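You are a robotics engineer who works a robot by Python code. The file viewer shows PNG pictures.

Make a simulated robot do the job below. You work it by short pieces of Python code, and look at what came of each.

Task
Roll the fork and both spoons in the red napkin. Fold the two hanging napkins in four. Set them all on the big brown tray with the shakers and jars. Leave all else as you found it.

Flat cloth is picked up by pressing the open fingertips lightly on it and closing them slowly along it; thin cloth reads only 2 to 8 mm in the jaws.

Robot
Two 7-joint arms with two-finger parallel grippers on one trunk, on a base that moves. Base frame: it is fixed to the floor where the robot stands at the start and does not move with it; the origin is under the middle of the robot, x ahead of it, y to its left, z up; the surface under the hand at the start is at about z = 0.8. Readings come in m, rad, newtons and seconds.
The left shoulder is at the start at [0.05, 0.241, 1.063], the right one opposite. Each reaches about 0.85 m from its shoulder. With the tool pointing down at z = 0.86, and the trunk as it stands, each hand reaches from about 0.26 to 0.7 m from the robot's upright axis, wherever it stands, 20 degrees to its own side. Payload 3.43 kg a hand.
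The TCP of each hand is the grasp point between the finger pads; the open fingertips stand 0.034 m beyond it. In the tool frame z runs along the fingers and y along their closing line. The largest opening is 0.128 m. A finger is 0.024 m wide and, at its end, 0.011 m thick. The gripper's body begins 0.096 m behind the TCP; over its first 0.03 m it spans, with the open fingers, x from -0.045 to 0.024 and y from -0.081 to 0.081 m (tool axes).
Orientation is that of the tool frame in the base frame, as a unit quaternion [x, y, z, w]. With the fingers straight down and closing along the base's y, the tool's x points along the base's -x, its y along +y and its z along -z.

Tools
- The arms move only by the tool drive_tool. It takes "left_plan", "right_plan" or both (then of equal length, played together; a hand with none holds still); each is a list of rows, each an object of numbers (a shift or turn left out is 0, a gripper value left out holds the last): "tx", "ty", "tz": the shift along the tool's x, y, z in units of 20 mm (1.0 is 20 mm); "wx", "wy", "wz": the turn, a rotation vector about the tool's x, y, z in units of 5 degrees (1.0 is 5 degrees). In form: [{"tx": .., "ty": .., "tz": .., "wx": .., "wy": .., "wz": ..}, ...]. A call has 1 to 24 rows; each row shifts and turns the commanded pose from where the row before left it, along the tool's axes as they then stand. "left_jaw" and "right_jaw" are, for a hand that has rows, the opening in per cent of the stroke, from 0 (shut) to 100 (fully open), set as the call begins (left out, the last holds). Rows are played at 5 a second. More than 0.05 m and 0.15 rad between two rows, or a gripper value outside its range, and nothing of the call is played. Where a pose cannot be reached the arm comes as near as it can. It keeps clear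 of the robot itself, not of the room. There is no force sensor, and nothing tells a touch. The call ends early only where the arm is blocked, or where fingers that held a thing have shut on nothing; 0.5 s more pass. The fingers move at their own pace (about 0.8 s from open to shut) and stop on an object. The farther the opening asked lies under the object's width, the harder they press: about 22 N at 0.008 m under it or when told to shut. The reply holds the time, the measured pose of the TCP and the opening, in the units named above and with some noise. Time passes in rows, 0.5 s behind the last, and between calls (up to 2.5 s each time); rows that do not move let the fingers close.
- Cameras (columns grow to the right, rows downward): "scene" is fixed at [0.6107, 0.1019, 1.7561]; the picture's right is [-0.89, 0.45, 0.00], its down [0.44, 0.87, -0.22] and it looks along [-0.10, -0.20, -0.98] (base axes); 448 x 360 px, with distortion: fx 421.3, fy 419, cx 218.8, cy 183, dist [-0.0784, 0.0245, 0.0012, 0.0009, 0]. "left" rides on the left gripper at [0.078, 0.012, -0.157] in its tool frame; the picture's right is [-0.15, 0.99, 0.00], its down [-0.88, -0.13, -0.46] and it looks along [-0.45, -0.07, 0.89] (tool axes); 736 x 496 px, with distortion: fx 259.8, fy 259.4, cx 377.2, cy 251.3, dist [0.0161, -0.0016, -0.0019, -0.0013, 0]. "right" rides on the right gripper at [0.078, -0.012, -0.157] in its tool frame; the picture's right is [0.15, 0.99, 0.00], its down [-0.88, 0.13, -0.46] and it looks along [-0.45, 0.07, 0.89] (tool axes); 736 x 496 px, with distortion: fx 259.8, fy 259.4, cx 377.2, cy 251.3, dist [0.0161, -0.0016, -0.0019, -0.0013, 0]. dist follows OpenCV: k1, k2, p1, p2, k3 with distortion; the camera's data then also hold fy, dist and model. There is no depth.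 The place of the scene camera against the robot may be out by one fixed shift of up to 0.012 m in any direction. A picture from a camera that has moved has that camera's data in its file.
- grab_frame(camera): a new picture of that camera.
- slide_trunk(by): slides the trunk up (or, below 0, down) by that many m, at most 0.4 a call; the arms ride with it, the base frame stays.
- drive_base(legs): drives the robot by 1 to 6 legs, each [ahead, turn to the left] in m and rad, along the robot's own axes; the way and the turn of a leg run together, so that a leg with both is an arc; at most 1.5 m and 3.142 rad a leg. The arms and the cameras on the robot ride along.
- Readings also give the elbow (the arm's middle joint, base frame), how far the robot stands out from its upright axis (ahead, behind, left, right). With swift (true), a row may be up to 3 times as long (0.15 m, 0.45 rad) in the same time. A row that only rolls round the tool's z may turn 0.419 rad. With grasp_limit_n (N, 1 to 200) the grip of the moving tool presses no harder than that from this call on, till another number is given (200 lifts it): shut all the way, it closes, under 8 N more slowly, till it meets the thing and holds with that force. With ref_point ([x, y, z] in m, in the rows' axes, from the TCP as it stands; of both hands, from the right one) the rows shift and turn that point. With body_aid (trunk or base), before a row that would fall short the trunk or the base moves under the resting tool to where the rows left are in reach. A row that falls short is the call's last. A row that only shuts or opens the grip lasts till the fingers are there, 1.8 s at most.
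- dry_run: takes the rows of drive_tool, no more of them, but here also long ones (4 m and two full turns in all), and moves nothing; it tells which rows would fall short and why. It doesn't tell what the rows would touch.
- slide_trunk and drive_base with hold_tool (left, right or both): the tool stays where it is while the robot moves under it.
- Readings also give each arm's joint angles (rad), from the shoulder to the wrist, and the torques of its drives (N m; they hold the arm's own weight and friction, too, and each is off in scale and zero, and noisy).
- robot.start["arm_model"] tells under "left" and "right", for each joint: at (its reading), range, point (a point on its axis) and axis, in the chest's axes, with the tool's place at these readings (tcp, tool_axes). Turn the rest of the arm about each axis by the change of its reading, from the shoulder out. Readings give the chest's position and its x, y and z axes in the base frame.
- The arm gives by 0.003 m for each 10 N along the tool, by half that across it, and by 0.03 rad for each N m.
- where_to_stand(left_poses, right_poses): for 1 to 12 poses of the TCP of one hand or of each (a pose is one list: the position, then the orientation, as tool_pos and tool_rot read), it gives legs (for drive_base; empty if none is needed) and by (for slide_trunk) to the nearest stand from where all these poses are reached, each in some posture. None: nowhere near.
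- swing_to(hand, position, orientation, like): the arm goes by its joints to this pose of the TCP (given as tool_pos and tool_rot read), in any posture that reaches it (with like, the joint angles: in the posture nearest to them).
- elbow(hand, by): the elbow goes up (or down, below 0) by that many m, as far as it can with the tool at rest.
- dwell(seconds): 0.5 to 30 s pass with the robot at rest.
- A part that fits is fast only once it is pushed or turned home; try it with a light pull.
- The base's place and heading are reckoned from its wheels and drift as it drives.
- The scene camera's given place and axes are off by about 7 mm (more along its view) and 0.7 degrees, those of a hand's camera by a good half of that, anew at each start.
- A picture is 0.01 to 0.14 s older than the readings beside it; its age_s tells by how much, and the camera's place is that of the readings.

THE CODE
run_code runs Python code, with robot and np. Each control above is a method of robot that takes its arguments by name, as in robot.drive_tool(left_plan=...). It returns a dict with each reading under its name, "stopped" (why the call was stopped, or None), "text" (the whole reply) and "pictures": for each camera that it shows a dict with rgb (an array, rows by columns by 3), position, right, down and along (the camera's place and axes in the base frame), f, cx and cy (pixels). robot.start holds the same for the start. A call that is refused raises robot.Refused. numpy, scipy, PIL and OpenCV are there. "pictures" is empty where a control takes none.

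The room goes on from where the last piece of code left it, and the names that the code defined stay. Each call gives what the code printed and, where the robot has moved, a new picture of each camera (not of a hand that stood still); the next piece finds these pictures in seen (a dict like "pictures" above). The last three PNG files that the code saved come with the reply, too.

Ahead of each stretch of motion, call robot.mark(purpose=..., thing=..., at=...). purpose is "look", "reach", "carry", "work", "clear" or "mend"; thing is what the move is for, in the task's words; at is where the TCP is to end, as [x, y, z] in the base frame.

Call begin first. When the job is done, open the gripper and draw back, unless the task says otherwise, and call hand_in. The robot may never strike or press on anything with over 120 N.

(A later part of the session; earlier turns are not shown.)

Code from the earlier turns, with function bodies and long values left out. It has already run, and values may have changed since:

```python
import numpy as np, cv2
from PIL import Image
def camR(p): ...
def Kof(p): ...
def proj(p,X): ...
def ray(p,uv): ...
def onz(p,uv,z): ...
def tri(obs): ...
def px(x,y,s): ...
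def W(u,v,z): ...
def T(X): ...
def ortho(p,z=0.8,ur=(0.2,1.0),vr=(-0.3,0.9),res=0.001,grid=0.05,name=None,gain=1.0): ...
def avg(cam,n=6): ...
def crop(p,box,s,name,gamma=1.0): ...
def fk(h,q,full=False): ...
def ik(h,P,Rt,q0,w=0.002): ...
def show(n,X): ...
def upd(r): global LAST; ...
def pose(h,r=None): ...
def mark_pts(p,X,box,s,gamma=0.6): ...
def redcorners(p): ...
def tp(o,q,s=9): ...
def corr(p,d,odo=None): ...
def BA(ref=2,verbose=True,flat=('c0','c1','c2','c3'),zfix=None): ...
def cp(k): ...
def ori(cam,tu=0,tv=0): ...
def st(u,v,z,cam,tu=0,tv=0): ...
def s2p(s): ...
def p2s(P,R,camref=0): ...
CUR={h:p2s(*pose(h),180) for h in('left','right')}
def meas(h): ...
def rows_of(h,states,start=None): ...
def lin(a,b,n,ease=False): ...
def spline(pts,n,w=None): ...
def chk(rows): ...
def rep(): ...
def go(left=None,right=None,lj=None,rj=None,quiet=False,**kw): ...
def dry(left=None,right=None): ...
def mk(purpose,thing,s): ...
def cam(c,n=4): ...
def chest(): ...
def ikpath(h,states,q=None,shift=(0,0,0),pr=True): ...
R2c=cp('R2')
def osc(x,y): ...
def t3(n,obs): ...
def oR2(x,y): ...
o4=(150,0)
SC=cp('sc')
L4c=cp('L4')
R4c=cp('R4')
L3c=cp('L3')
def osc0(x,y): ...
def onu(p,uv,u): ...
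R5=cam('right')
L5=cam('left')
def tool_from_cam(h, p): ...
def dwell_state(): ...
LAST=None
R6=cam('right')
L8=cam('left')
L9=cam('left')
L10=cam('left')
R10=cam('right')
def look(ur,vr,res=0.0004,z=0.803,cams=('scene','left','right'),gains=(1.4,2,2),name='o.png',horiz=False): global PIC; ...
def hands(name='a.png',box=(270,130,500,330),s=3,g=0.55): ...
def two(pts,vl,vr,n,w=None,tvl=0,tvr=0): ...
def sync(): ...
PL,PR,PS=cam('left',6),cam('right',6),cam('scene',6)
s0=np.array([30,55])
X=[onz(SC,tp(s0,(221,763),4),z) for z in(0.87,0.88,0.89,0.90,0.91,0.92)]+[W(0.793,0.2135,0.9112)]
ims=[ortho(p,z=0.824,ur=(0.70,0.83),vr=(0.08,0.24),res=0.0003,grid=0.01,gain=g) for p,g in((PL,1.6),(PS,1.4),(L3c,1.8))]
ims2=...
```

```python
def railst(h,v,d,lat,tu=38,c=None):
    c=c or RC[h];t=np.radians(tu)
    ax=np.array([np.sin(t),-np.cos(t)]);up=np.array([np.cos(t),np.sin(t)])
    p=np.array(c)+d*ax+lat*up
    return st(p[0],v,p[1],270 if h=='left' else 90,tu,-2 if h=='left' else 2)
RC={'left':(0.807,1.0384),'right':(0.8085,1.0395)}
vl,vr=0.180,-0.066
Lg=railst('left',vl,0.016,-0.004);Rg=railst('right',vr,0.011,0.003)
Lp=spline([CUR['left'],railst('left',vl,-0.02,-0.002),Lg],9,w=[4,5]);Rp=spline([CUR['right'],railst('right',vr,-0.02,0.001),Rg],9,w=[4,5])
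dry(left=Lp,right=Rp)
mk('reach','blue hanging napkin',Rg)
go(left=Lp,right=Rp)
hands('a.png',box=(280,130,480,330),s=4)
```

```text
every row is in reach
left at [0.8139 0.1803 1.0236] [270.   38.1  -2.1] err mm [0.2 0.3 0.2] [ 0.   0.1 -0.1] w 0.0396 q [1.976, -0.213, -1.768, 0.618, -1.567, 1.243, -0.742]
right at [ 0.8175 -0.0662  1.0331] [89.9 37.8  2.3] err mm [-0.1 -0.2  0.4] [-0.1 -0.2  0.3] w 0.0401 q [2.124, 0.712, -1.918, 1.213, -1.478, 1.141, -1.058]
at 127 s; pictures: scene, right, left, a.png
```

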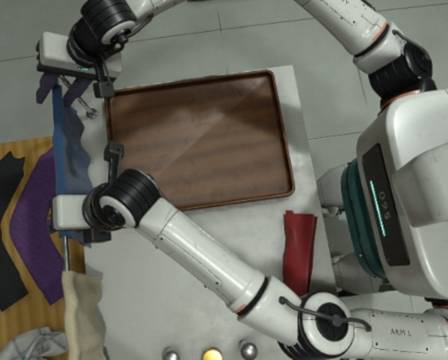

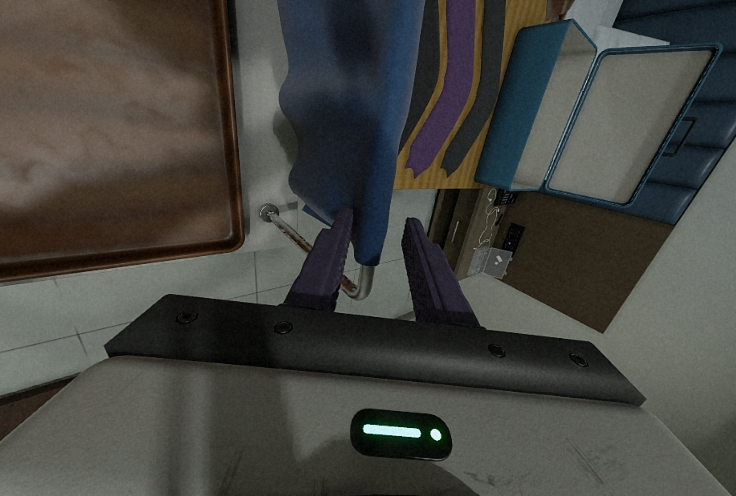

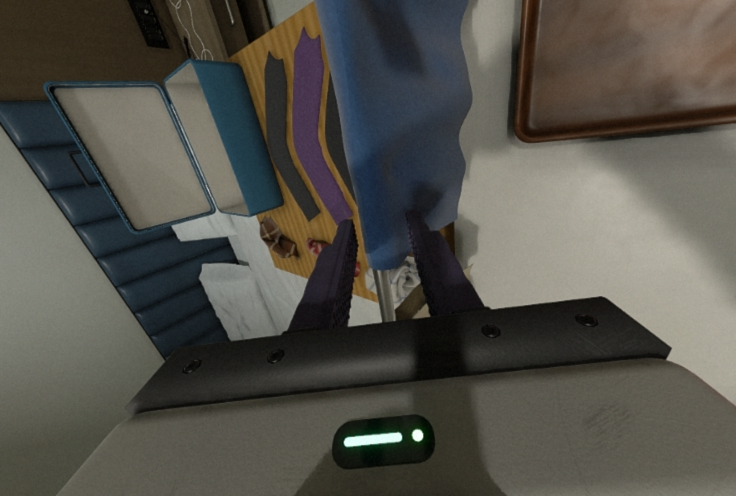

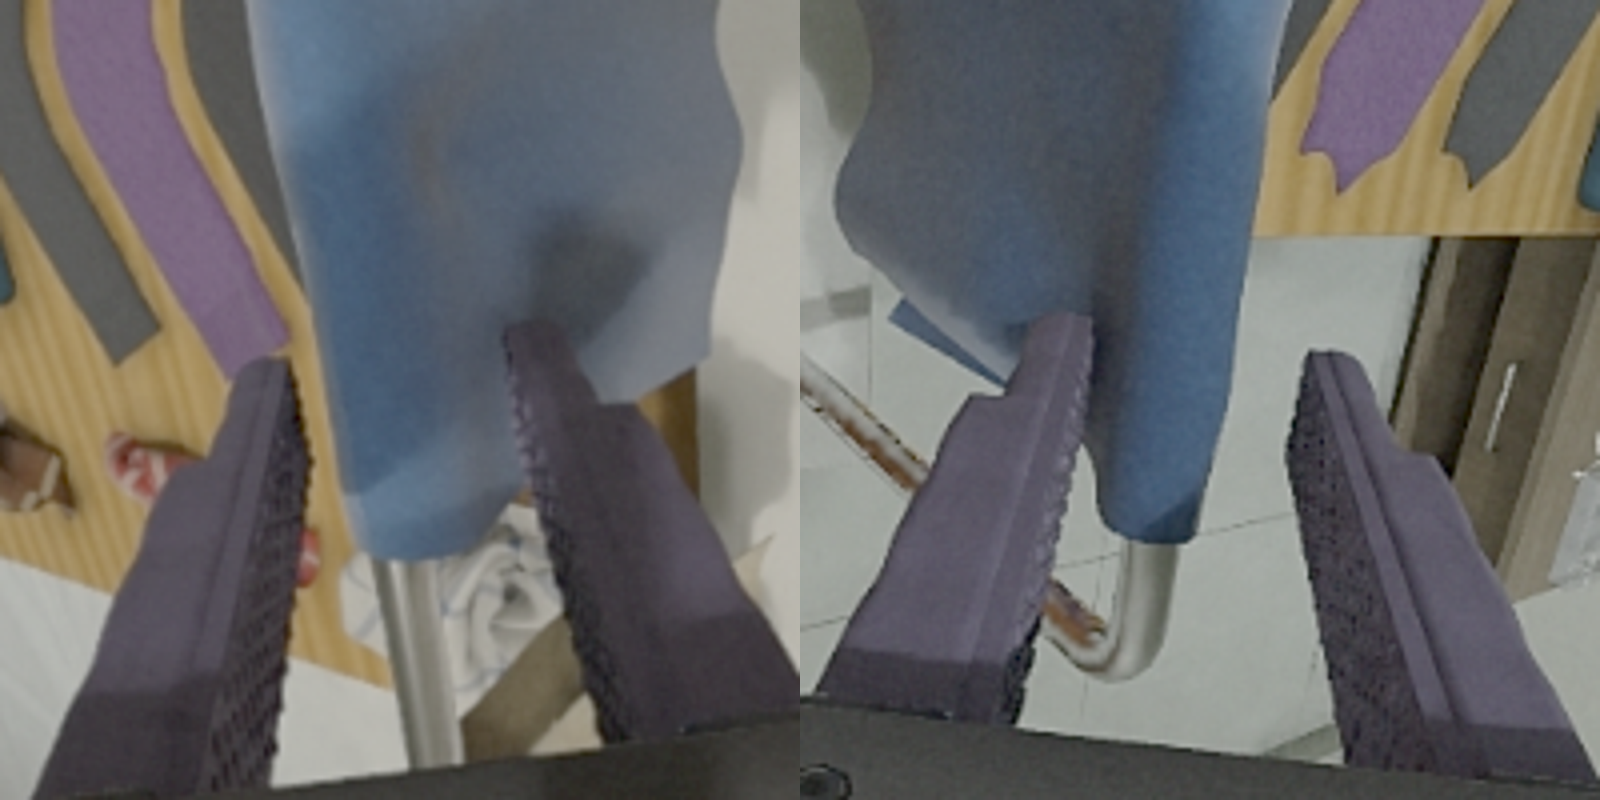

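```python
QL,QR=cam('left'),cam('right')
l=t3('L',[(QL,tp((280,130),(401,560),4)),(PL,tp((330,190),(296,303),7))])
r_=t3('R',[(QR,tp((280,130),(350,542),4)),(PR,tp((300,170),(595,477),7))])
for u in(0.804,0.808): show('L',onu(QL,tp((280,130),(401,560),4),u));show('   R',onu(QR,tp((280,130),(350,542),4),u))
mk('work','blue hanging napkin',CUR['right'])
go(left=[CUR['left']]*6,right=[CUR['right']]*6,lj=0,rj=0,grasp_limit_n=5)
hands('a.png',box=(280,130,480,330),s=4)
```

```text
L [0.7991 0.203  1.0477] [0.0005, 0.0005]
R [ 0.8012 -0.0897  1.047 ] [0.0001, 0.0001]
L [0.804  0.2067 1.0429]
   R [ 0.804  -0.092   1.0439]
L [0.808  0.21   1.0385]
   R [ 0.808  -0.0952  1.0392]
left at [0.8159 0.1806 1.0261] [270.1  38.4  -2.1] err mm [2.2 0.6 2.7] [ 0.1  0.4 -0.1] w 0.0172 q [1.977, -0.22, -1.768, 0.6, -1.569, 1.243, -0.75]
right at [ 0.8156 -0.0666  1.0305] [89.9 37.5  1.9] err mm [-2.  -0.6 -2.1] [-0.1 -0.5 -0.1] w 0.0167 q [2.124, 0.714, -1.922, 1.222, -1.482, 1.145, -1.049]
at 131 s; pictures: scene, right, left, a.png
```

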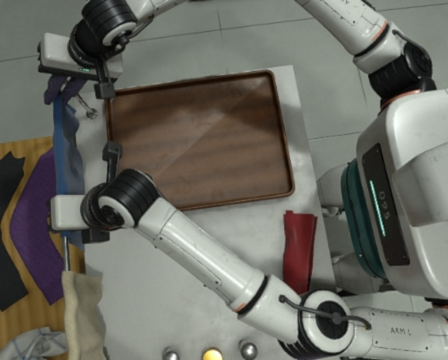

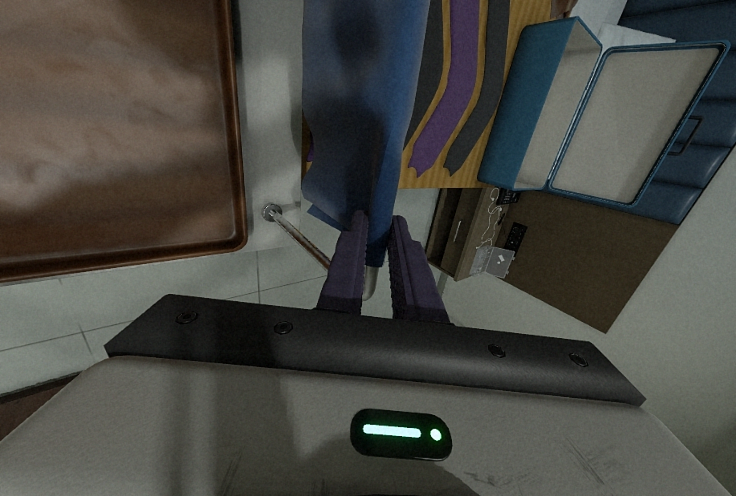

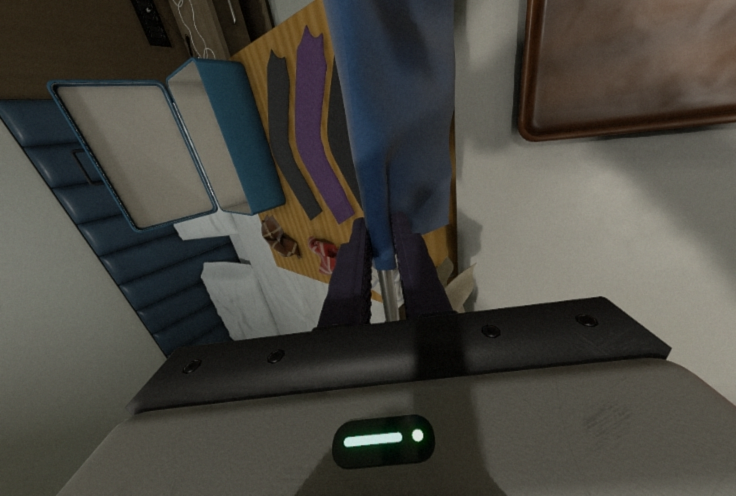

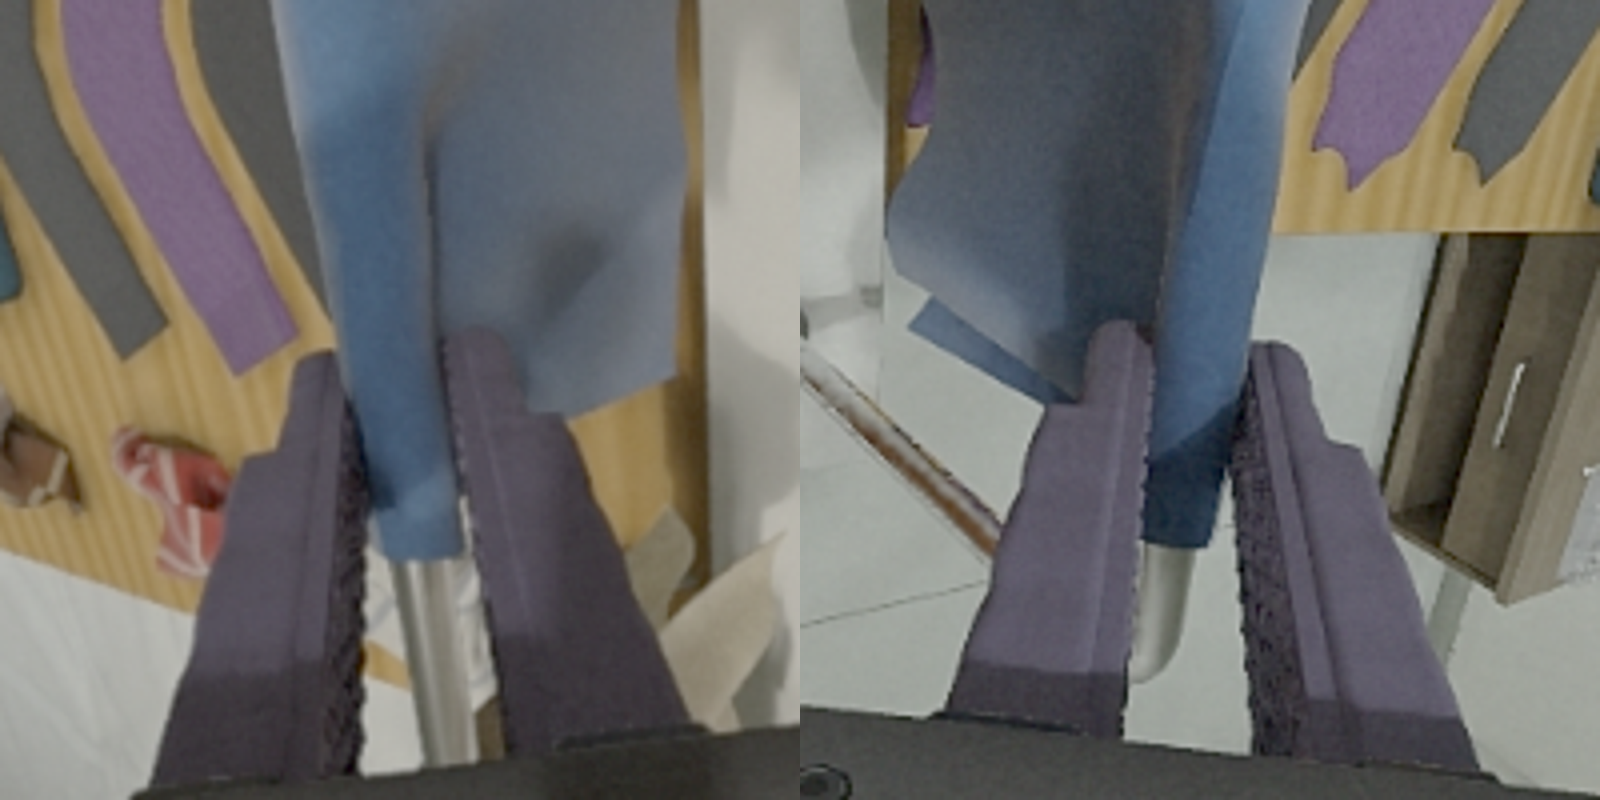

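```python
Lp=lin(CUR['left'],railst('left',vl,0.007,-0.004),4)+lin(railst('left',vl,0.007,-0.004),railst('left',vl,0.006,0),2)
Rp=lin(CUR['right'],railst('right',vr,0.007,0.003),4)+lin(railst('right',vr,0.007,0.003),railst('right',vr,0.006,0),2)
go(left=Lp,right=Rp)
Lp=lin(CUR['left'],railst('left',vl,-0.002,0),3)+lin(railst('left',vl,-0.002,0),railst('left',vl,-0.015,0),9)
Rp=lin(CUR['right'],railst('right',vr,-0.002,0),3)+lin(railst('right',vr,-0.002,0),railst('right',vr,-0.015,0),9)
mk('work','blue hanging napkin',Rp[-1])
go(left=Lp,right=Rp,lj=0,rj=0,grasp_limit_n=10)
hands('a.png',box=(280,130,480,330),s=4)
```

```text
left at [0.8111 0.1798 1.0344] [270.1  38.1  -2. ] err mm [ 0.4 -0.2  0.7] [0.1 0.1 0. ] w 0.0143 q [1.993, -0.222, -1.759, 0.6, -1.56, 1.264, -0.756]
right at [ 0.8117 -0.0666  1.034 ] [90.  37.8  1.7] err mm [-0.5 -0.6 -0.7] [-0.  -0.2 -0.3] w 0.0146 q [2.138, 0.726, -1.923, 1.248, -1.492, 1.15, -1.031]
left at [0.7982 0.1799 1.0495] [270.1  38.1  -2.1] err mm [ 0.4 -0.1 -0.7] [ 0.1  0.1 -0.1] w 0.0024 q [2.033, -0.188, -1.747, 0.674, -1.553, 1.29, -0.717]
right at [ 0.7994 -0.0657  1.0519] [90.2 37.9  2. ] err mm [0.1 0.3 0.6] [ 0.2 -0.1 -0. ] w 0.0134 q [2.175, 0.745, -1.909, 1.279, -1.487, 1.187, -1.03]
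at 137 s; pictures: scene, right, left, a.png
```

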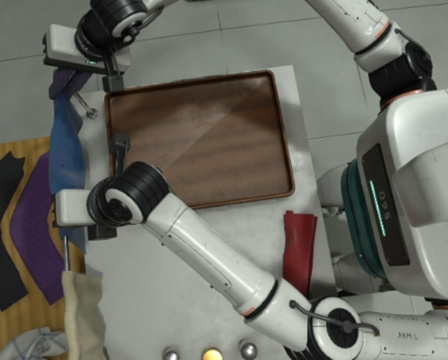

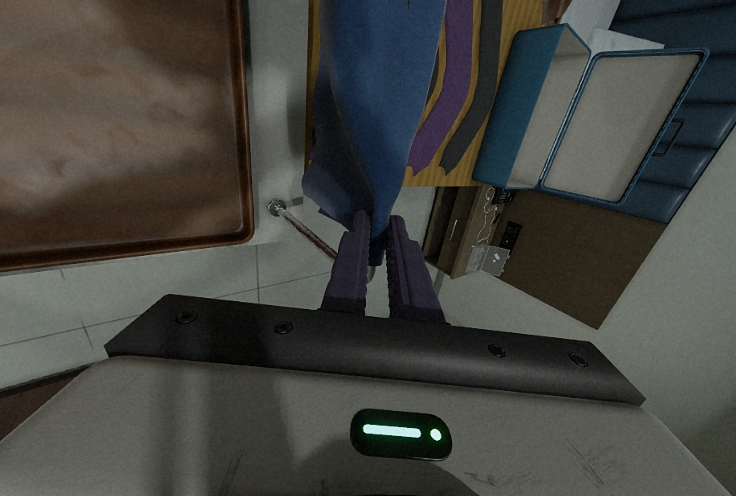

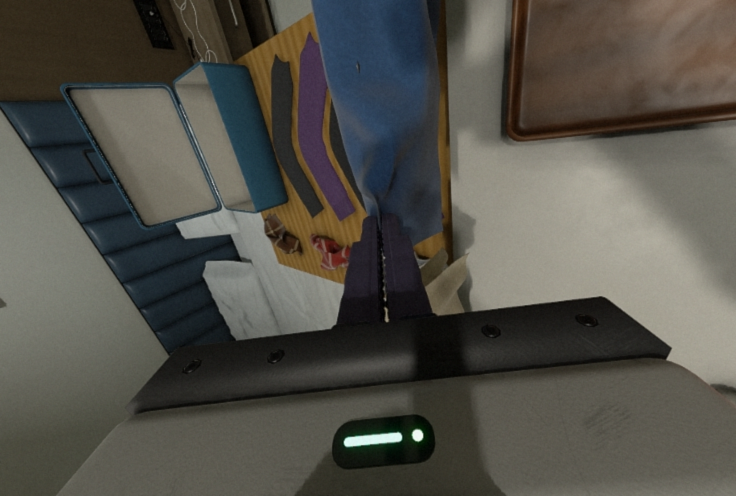

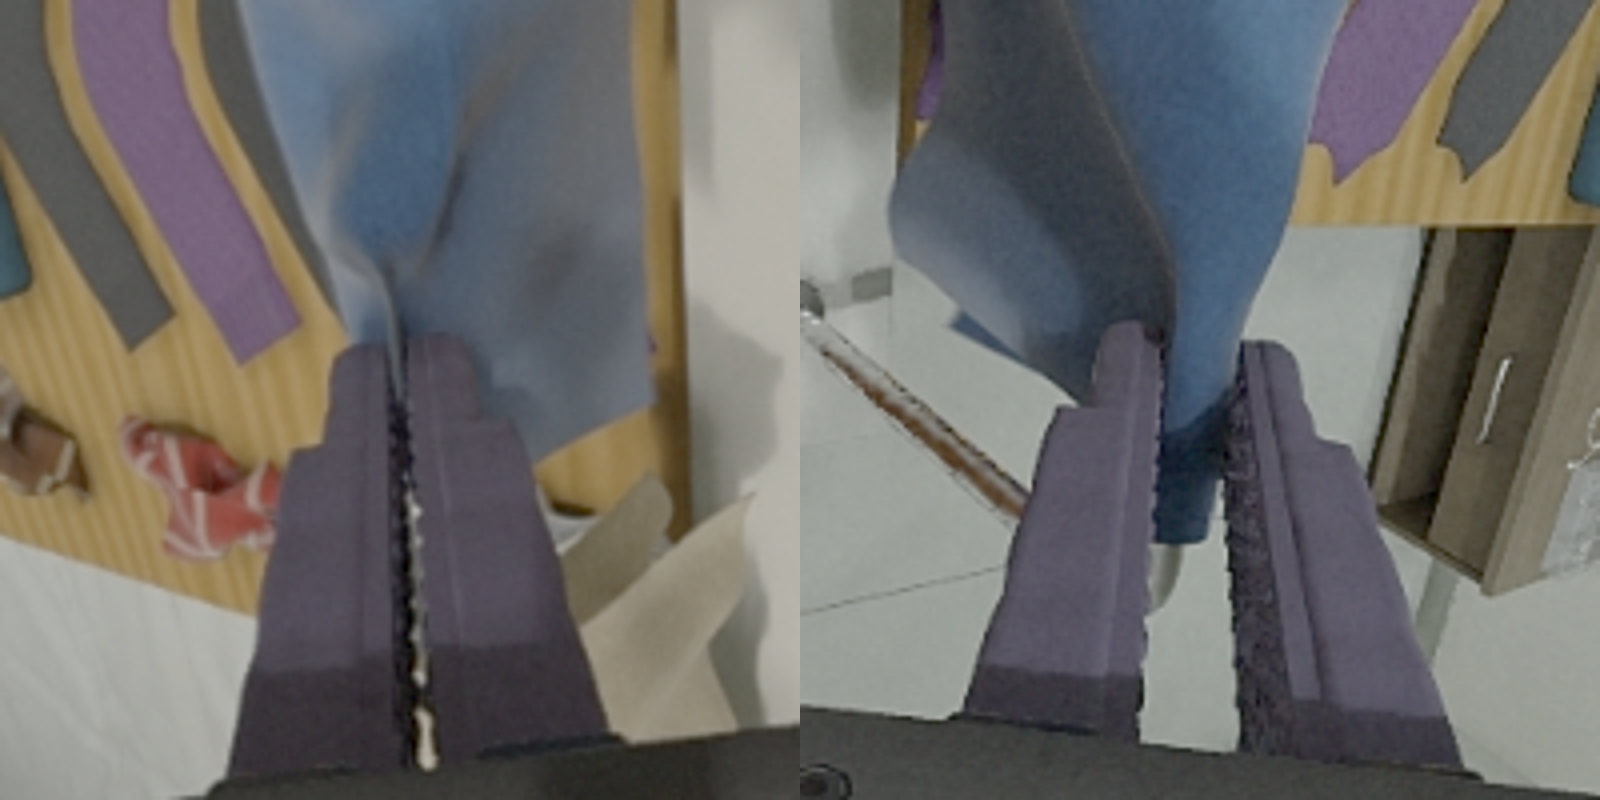

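```python
go(left=[CUR['left']]*3,right=[CUR['right']]*3,lj=0,rj=0,grasp_limit_n=200)
print(LAST['right_joint torques'])
hands('a.png',box=(280,130,480,330),s=4)
crop(cam('scene'),(30,50,150,270),5,'b.png',0.6)
```

```text
left at [0.7983 0.1797 1.0506] [270.   38.1  -2.1] err mm [ 0.5 -0.3  0.3] [ 0.   0.1 -0.1] w 0.0023 q [2.035, -0.19, -1.747, 0.67, -1.552, 1.29, -0.721]
right at [ 0.7994 -0.0658  1.0516] [90.2 37.9  2. ] err mm [0.2 0.2 0.3] [ 0.2 -0.1 -0. ] w 0.0122 q [2.175, 0.745, -1.909, 1.279, -1.485, 1.187, -1.03]
[12.61, -3.43, 5.96, -2.55, -0.36, -0.58, 0.07]
at 138 s; pictures: scene, a.png, b.png
```

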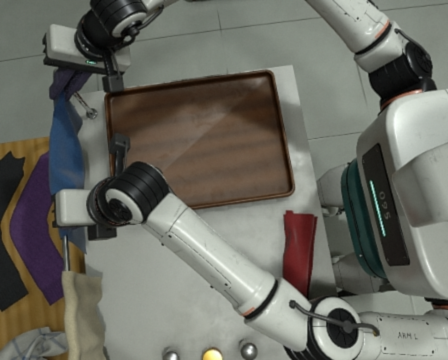

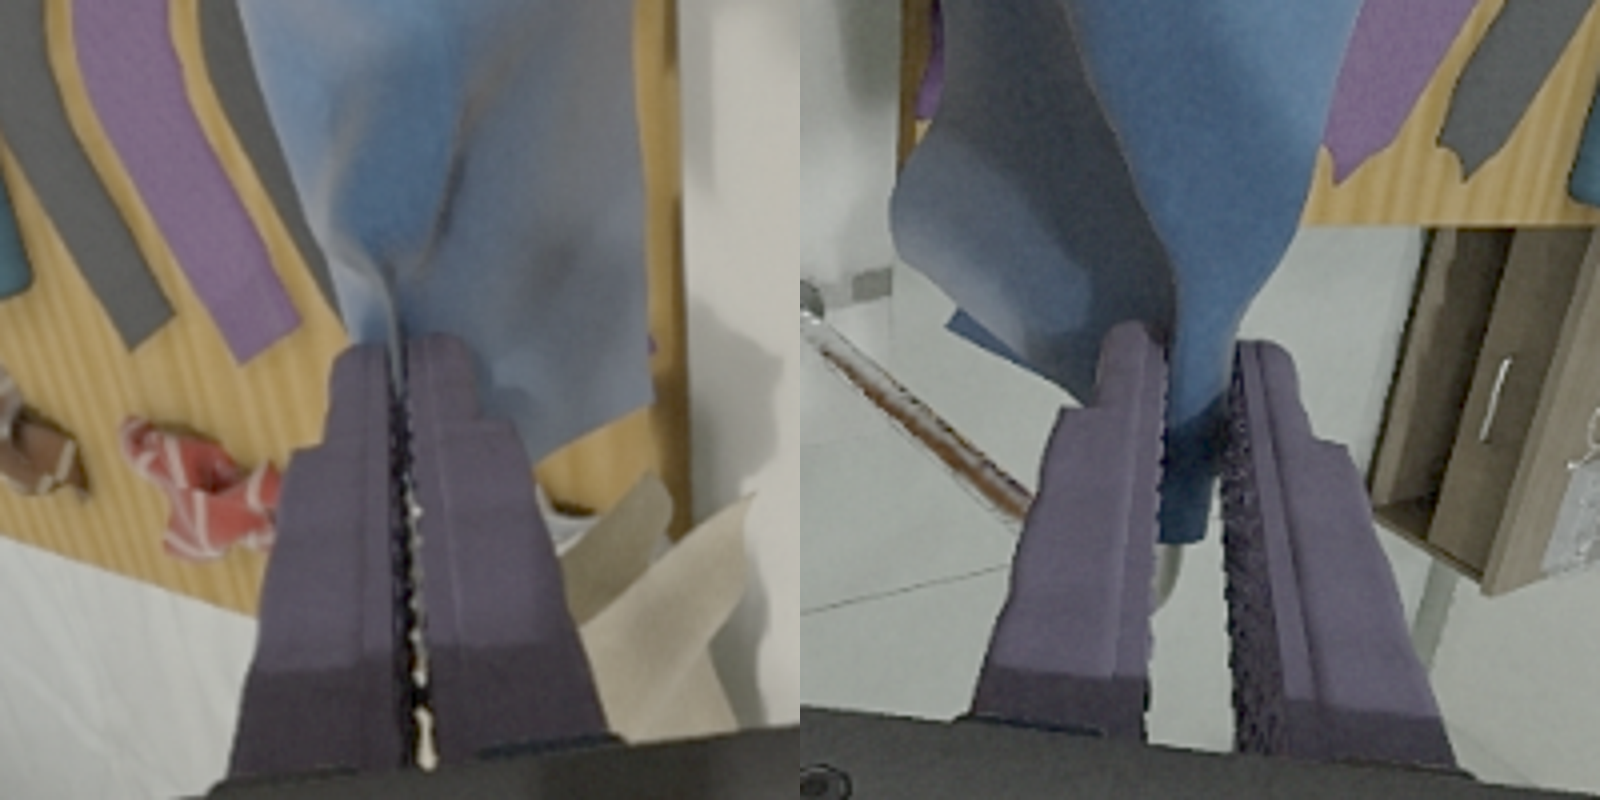

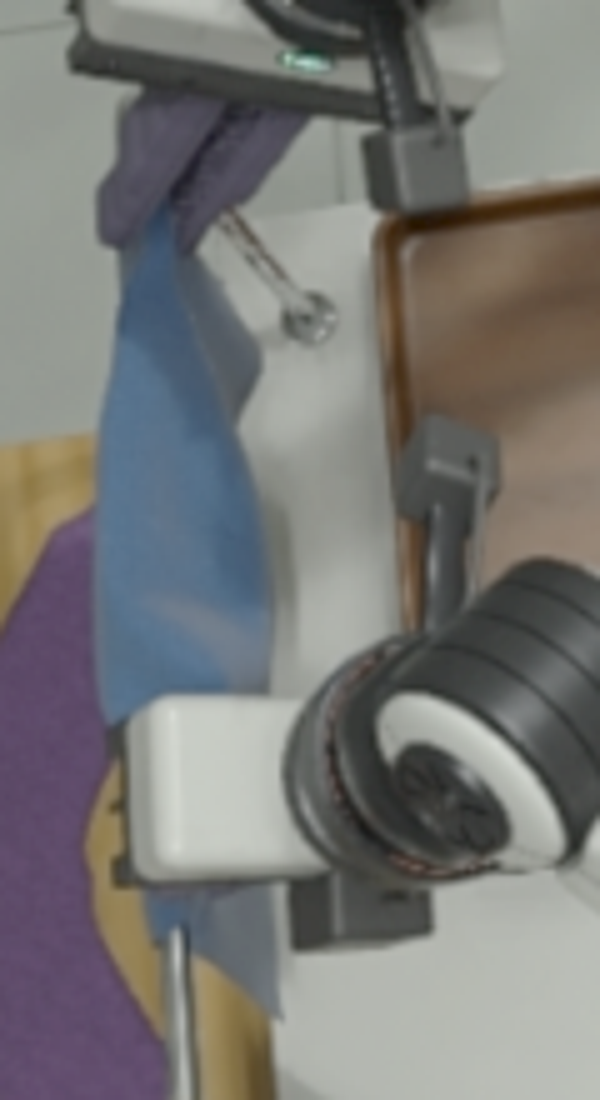

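```python
Lp=spline([CUR['left'],st(0.795,0.182,1.09,270,42,-2),st(0.778,0.186,1.16,270,49,-1),st(0.745,0.195,1.195,270,50,0),st(0.70,0.24,1.17,270,48,0)],20,w=[4,6,5,6])
Rp=spline([CUR['right'],st(0.796,-0.067,1.09,90,42,2),st(0.778,-0.064,1.16,90,49,1),st(0.745,-0.055,1.195,90,50,0),st(0.70,-0.010,1.17,90,48,0)],20,w=[4,6,5,6])
dry(left=Lp,right=Rp)
mk('work','blue hanging napkin',Rp[-1])
go(left=Lp,right=Rp)
PL,PR,PS=cam('left',4),cam('right',4),cam('scene',4)
crop(PL,(200,0,600,330),2,'a.png',0.6);crop(PR,(160,0,560,330),2,'b.png',0.6)
```

```text
every row is in reach
left at [0.7001 0.2402 1.1701] [270.   47.9   0. ] err mm [0.1 0.2 0.1] [-0.  -0.1  0. ] w 0.0023 q [2.374, 0.157, -1.719, 1.325, -1.559, 1.395, -0.419]
right at [ 0.6999 -0.0101  1.1701] [89.9 47.9  0.1] err mm [-0.1 -0.1  0.1] [-0.1 -0.1  0.1] w 0.0124 q [2.496, 0.799, -1.869, 1.656, -1.541, 1.346, -0.705]
at 143 s; pictures: scene, right, left, a.png, b.png
```

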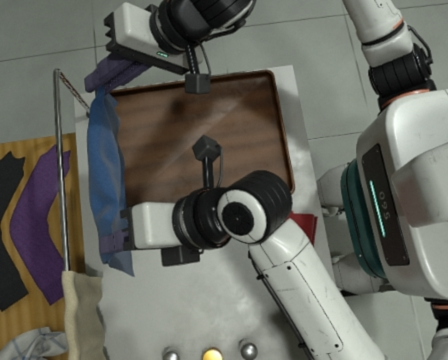

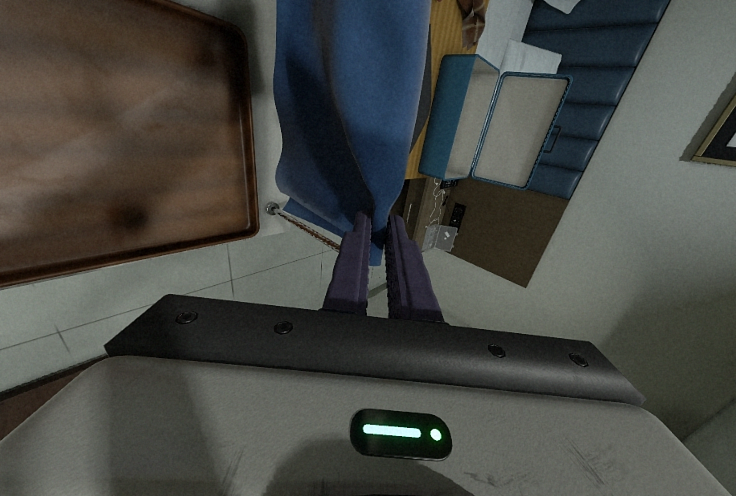

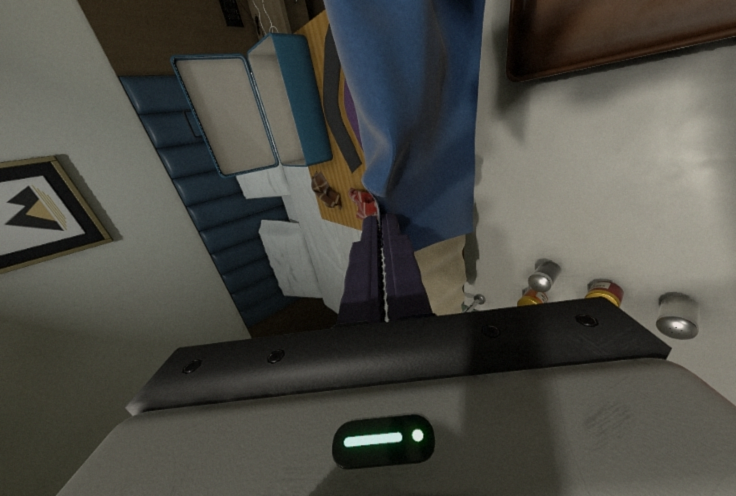

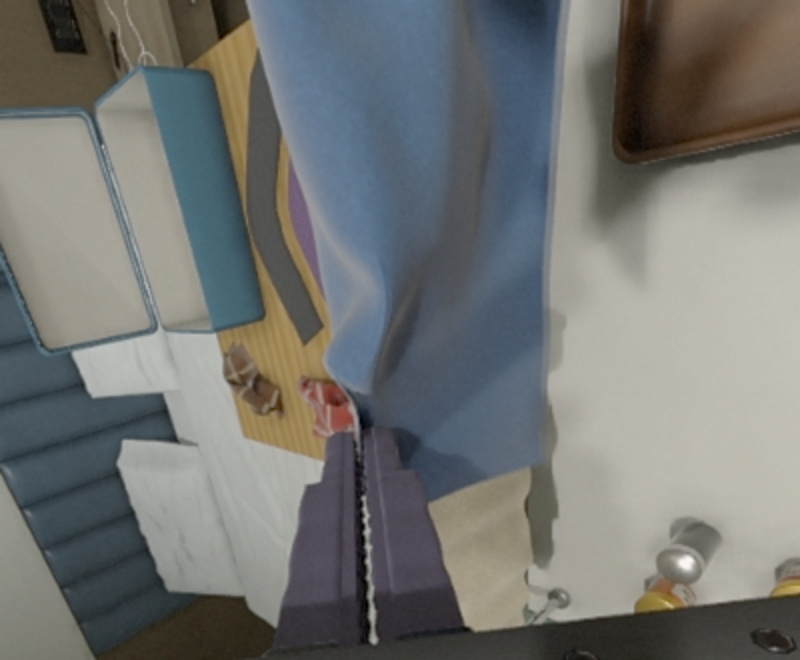

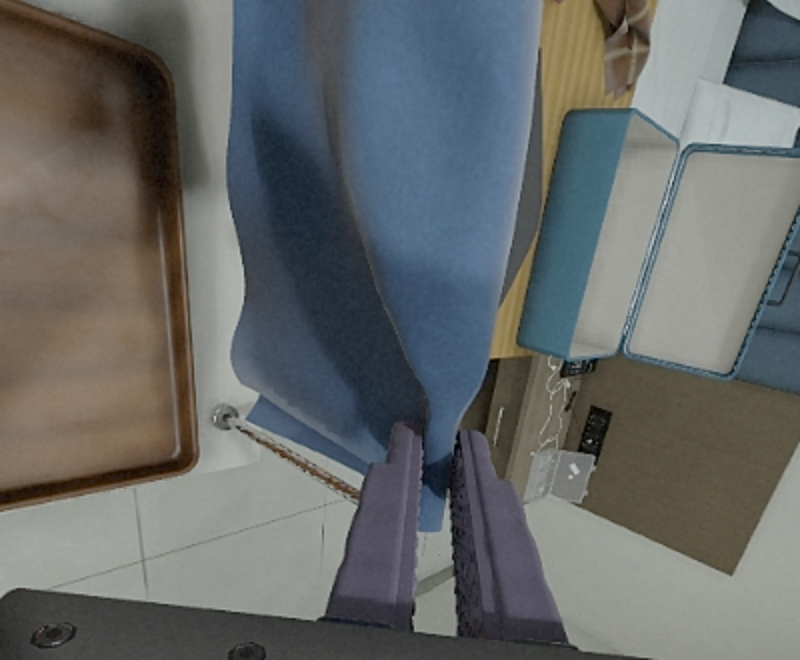

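```python
Lp=spline([CUR['left'],st(0.70,0.35,1.09,270,46,0),st(0.722,0.420,1.0,270,44,0),st(0.728,0.424,0.968,270,43,0)],14,w=[5,5,3])
Rp=spline([CUR['right'],st(0.70,0.096,1.09,90,46,0),st(0.722,0.162,1.0,90,44,0),st(0.728,0.165,0.968,90,43,0)],14,w=[5,5,3])
dry(left=Lp+[st(0.58,0.424,0.817,270,43)],right=Rp+[st(0.58,0.165,0.817,90,43)])
mk('work','blue hanging napkin',Rp[-1])
go(left=Lp,right=Rp)
PL,PR,PS=cam('left',4),cam('right',4),cam('scene',4)
crop(PL,(200,0,600,330),2,'a.png',0.6);crop(PR,(160,0,560,330),2,'b.png',0.6);crop(PS,(60,170,240,360),5,'c.png',0.7)
```

```text
every row is in reach
left at [0.7278 0.4231 0.9679] [269.8  43.3   0.1] err mm [-0.2 -0.9 -0.1] [-0.2  0.3  0.1] w 0.0023 q [2.131, 0.709, -1.965, 1.817, -1.862, 1.098, -0.386]
right at [0.7277 0.1648 0.9681] [90.  43.1 -0.1] err mm [-0.3 -0.2  0.1] [ 0.   0.1 -0.1] w 0.0124 q [2.169, 0.361, -1.993, 1.702, -1.799, 1.145, -0.127]
at 147 s; pictures: scene, right, left, a.png, b.png, c.png
```

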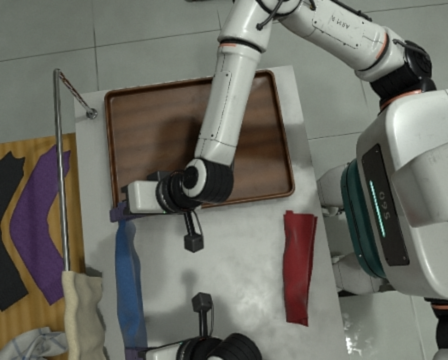

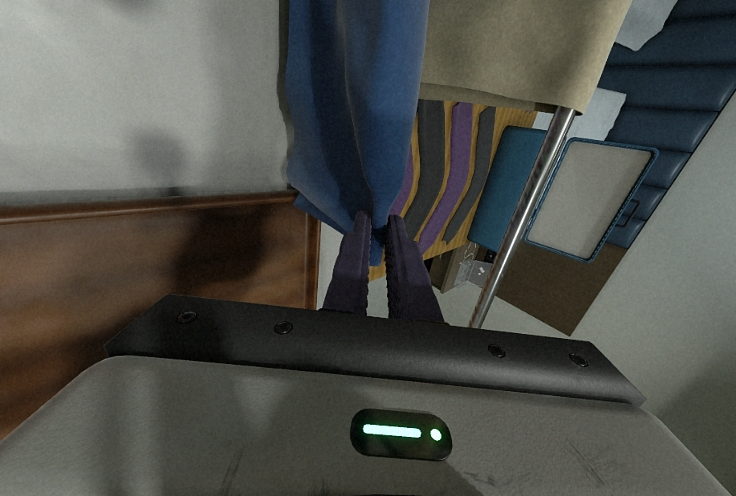

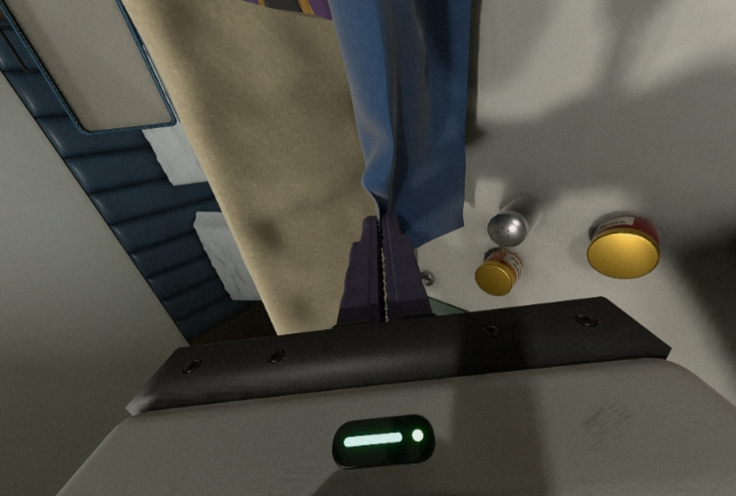

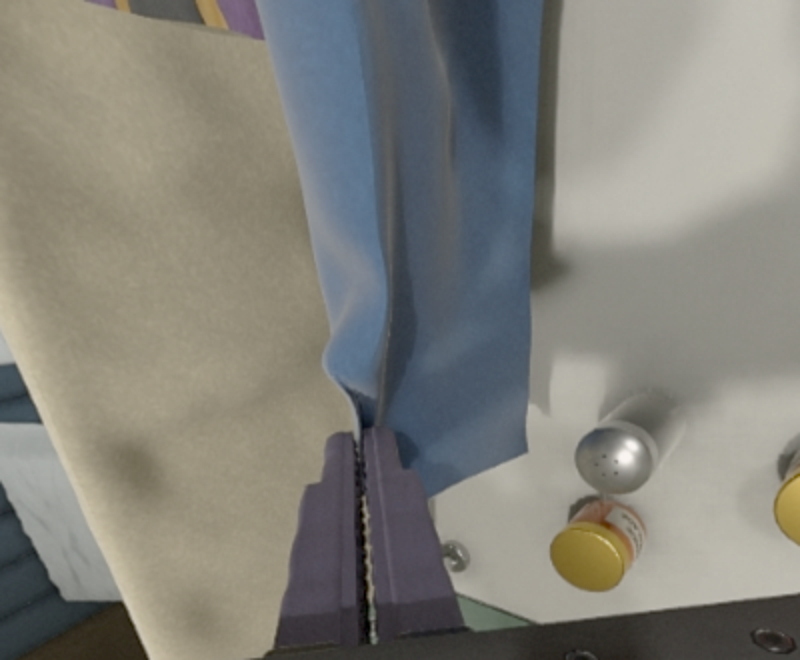

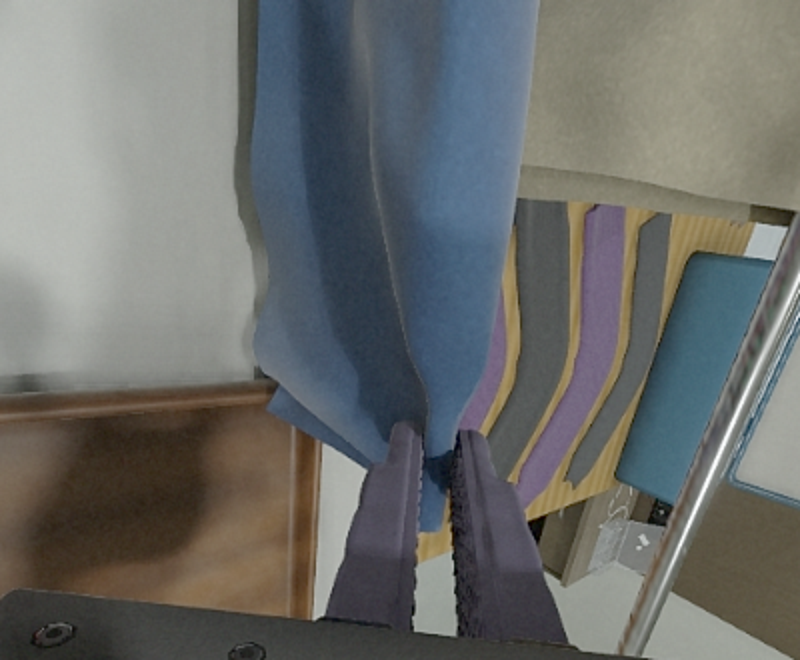

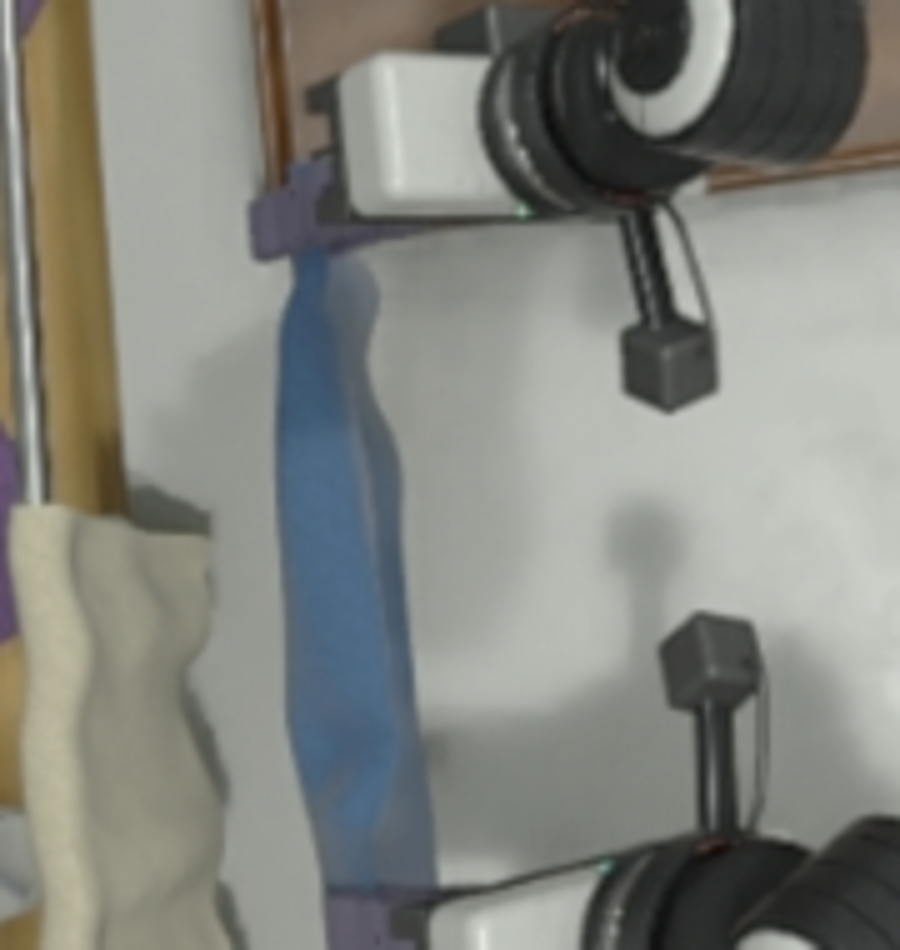

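```python
for z in(0.82,0.83,0.84,0.85):
    show('frontL',onz(PL,tp((200,0),(527,452),2),z));show('   backR',onz(PR,tp((160,0),(268,413),2),z));show('      frontR',onz(PR,tp((160,0),(256,368),2),z))
# beige flaps, seen low from the right hand
crop(PR,(400,40,640,140),6,'a.png',0.6)
BQ=PR;BQL=PL
crop(PL,(100,0,400,340),3,'b.png',0.6)
```

```text
frontL [0.7335 0.4819 0.82  ]
   backR [0.7357 0.1317 0.82  ]
      frontR [0.7283 0.1589 0.82  ]
frontL [0.7285 0.4772 0.83  ]
   backR [0.7304 0.1355 0.83  ]
      frontR [0.7233 0.1617 0.83  ]
frontL [0.7235 0.4725 0.84  ]
   backR [0.7251 0.1394 0.84  ]
      frontR [0.7182 0.1646 0.84  ]
frontL [0.7185 0.4678 0.85  ]
   backR [0.7198 0.1432 0.85  ]
      frontR [0.7132 0.1675 0.85  ]
at 147 s; pictures: a.png, b.png
```

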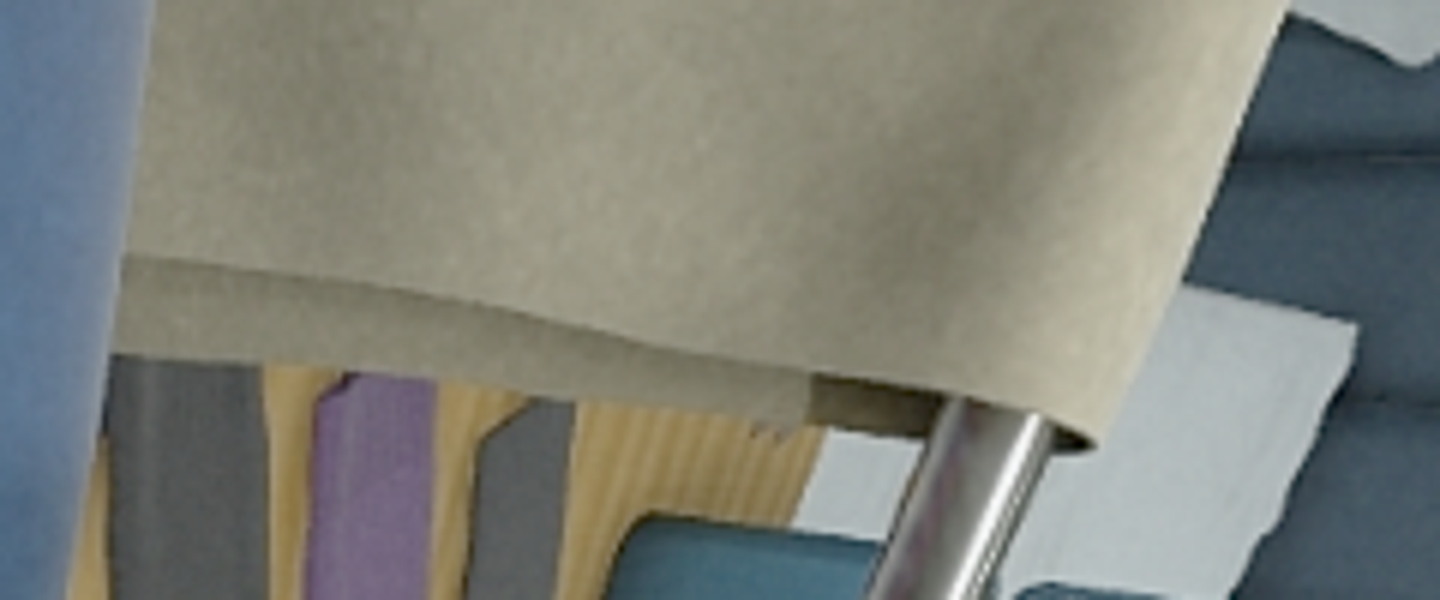

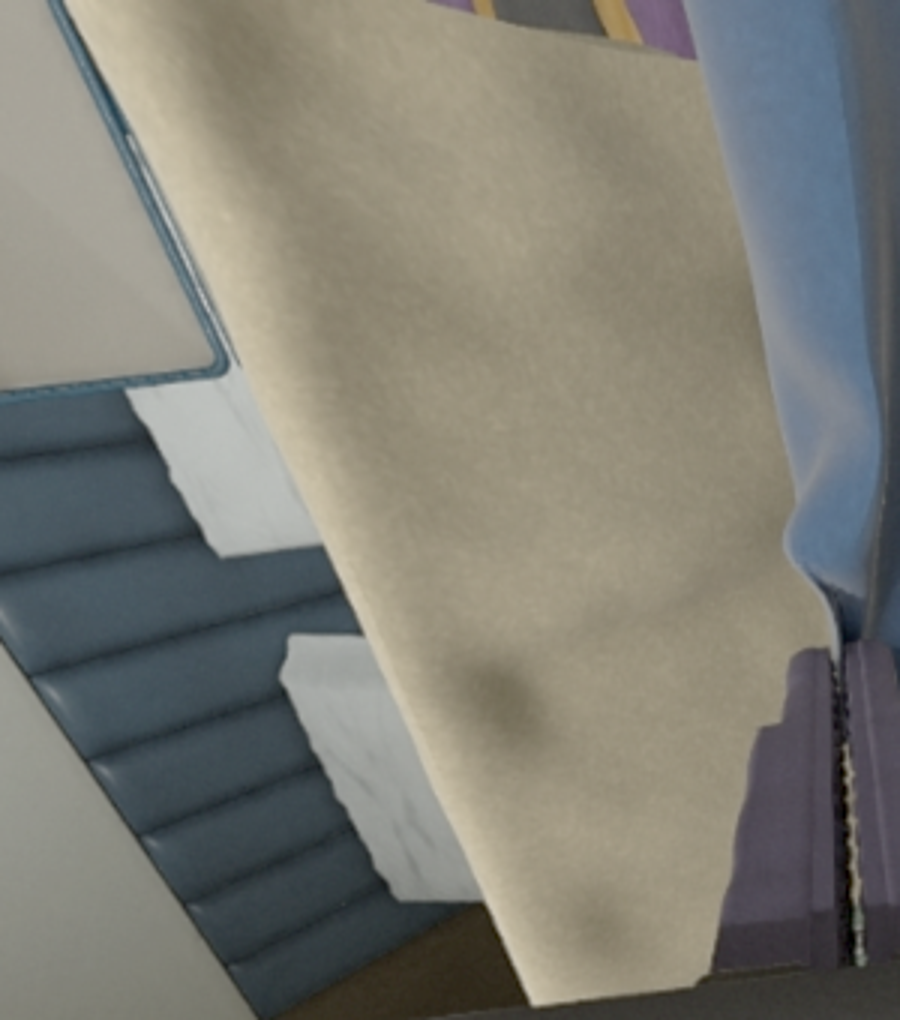

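```python
a,b=CUR['left'],CUR['right']
pts=[(0.675,0.405,0.151,0.985,40),(0.640,0.408,0.154,0.965,38),(0.630,0.412,0.158,0.932,37),(0.600,0.415,0.162,0.892,35),(0.560,0.416,0.164,0.848,33),(0.530,0.417,0.166,0.823,32),(0.515,0.417,0.166,0.815,32)]
w=[4,3,3,3.5,4,3.5,2.5]
Lp=spline([a]+[st(u,vl_,z,270,t) for u,vl_,vr_,z,t in pts],24,w);Rp=spline([b]+[st(u,vr_,z+(0.003 if z<0.83 else 0),90,t) for u,vl_,vr_,z,t in pts],24,w)
dry(left=Lp,right=Rp)
mk('work','blue hanging napkin',Rp[-1])
go(left=Lp,right=Rp)
look((0.47,0.72),(0.09,0.51),0.0007,z=0.803,name='a.png',gains=(1.5,1.8,1.8),horiz=True)
```

```text
every row is in reach
left at [0.5152 0.4159 0.8148] [269.9  31.9  -0. ] err mm [ 0.2 -1.1 -0.2] [-0.1 -0.1 -0. ] w 0.0023 q [2.012, 0.867, -2.119, 2.508, -2.15, 1.262, 0.155]
right at [0.5149 0.1665 0.8179] [90.  32.   0.2] err mm [-0.1  0.5 -0.1] [ 0.  -0.   0.2] w 0.0119 q [2.075, 0.307, -2.059, 2.337, -1.965, 1.264, 0.557]
at 152 s; pictures: scene, right, left, a.png
```

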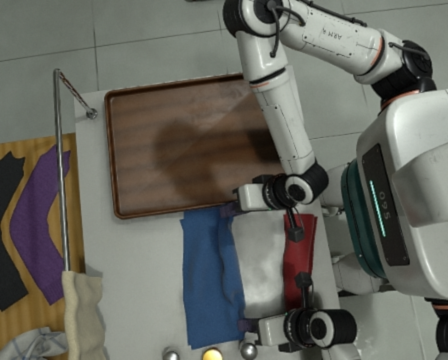

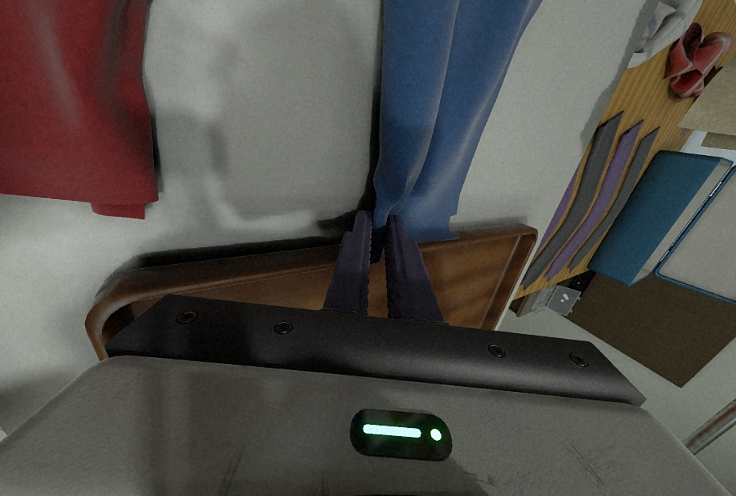

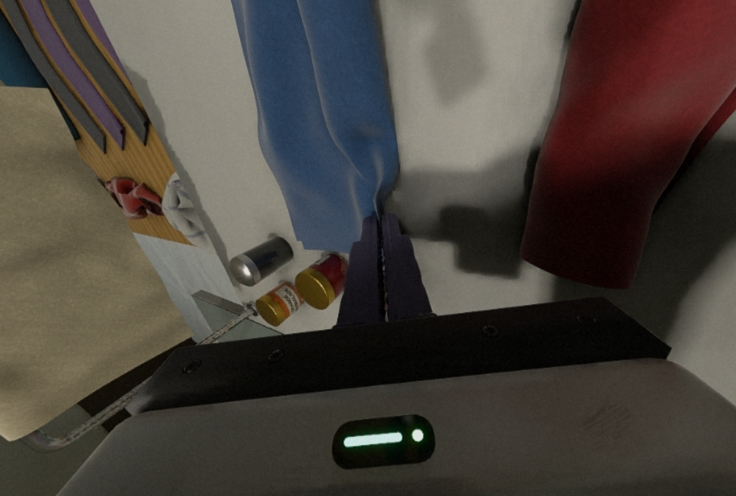

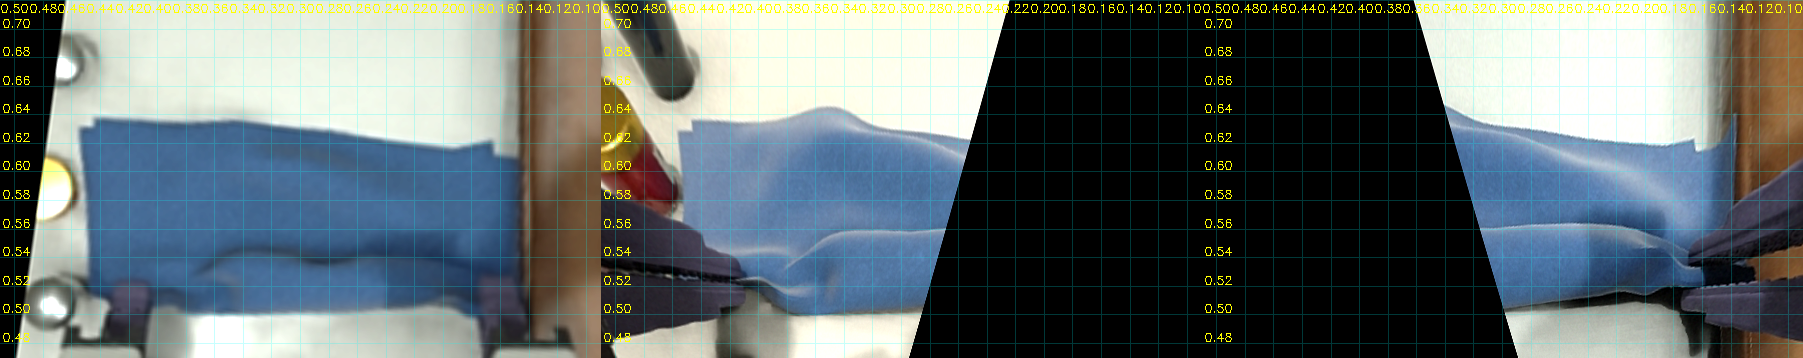

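```python
look((0.47,0.68),(0.10,0.49),0.0003,z=0.803,name='a.png',gains=(1.7,),cams=('scene',))
PL,PR=cam('left',6),cam('right',6)
crop(PL,(210,0,450,300),4,'b.png',0.6);crop(PR,(330,0,570,300),4,'c.png',0.55)
```

```text
at 152 s; pictures: a.png, b.png, c.png
```

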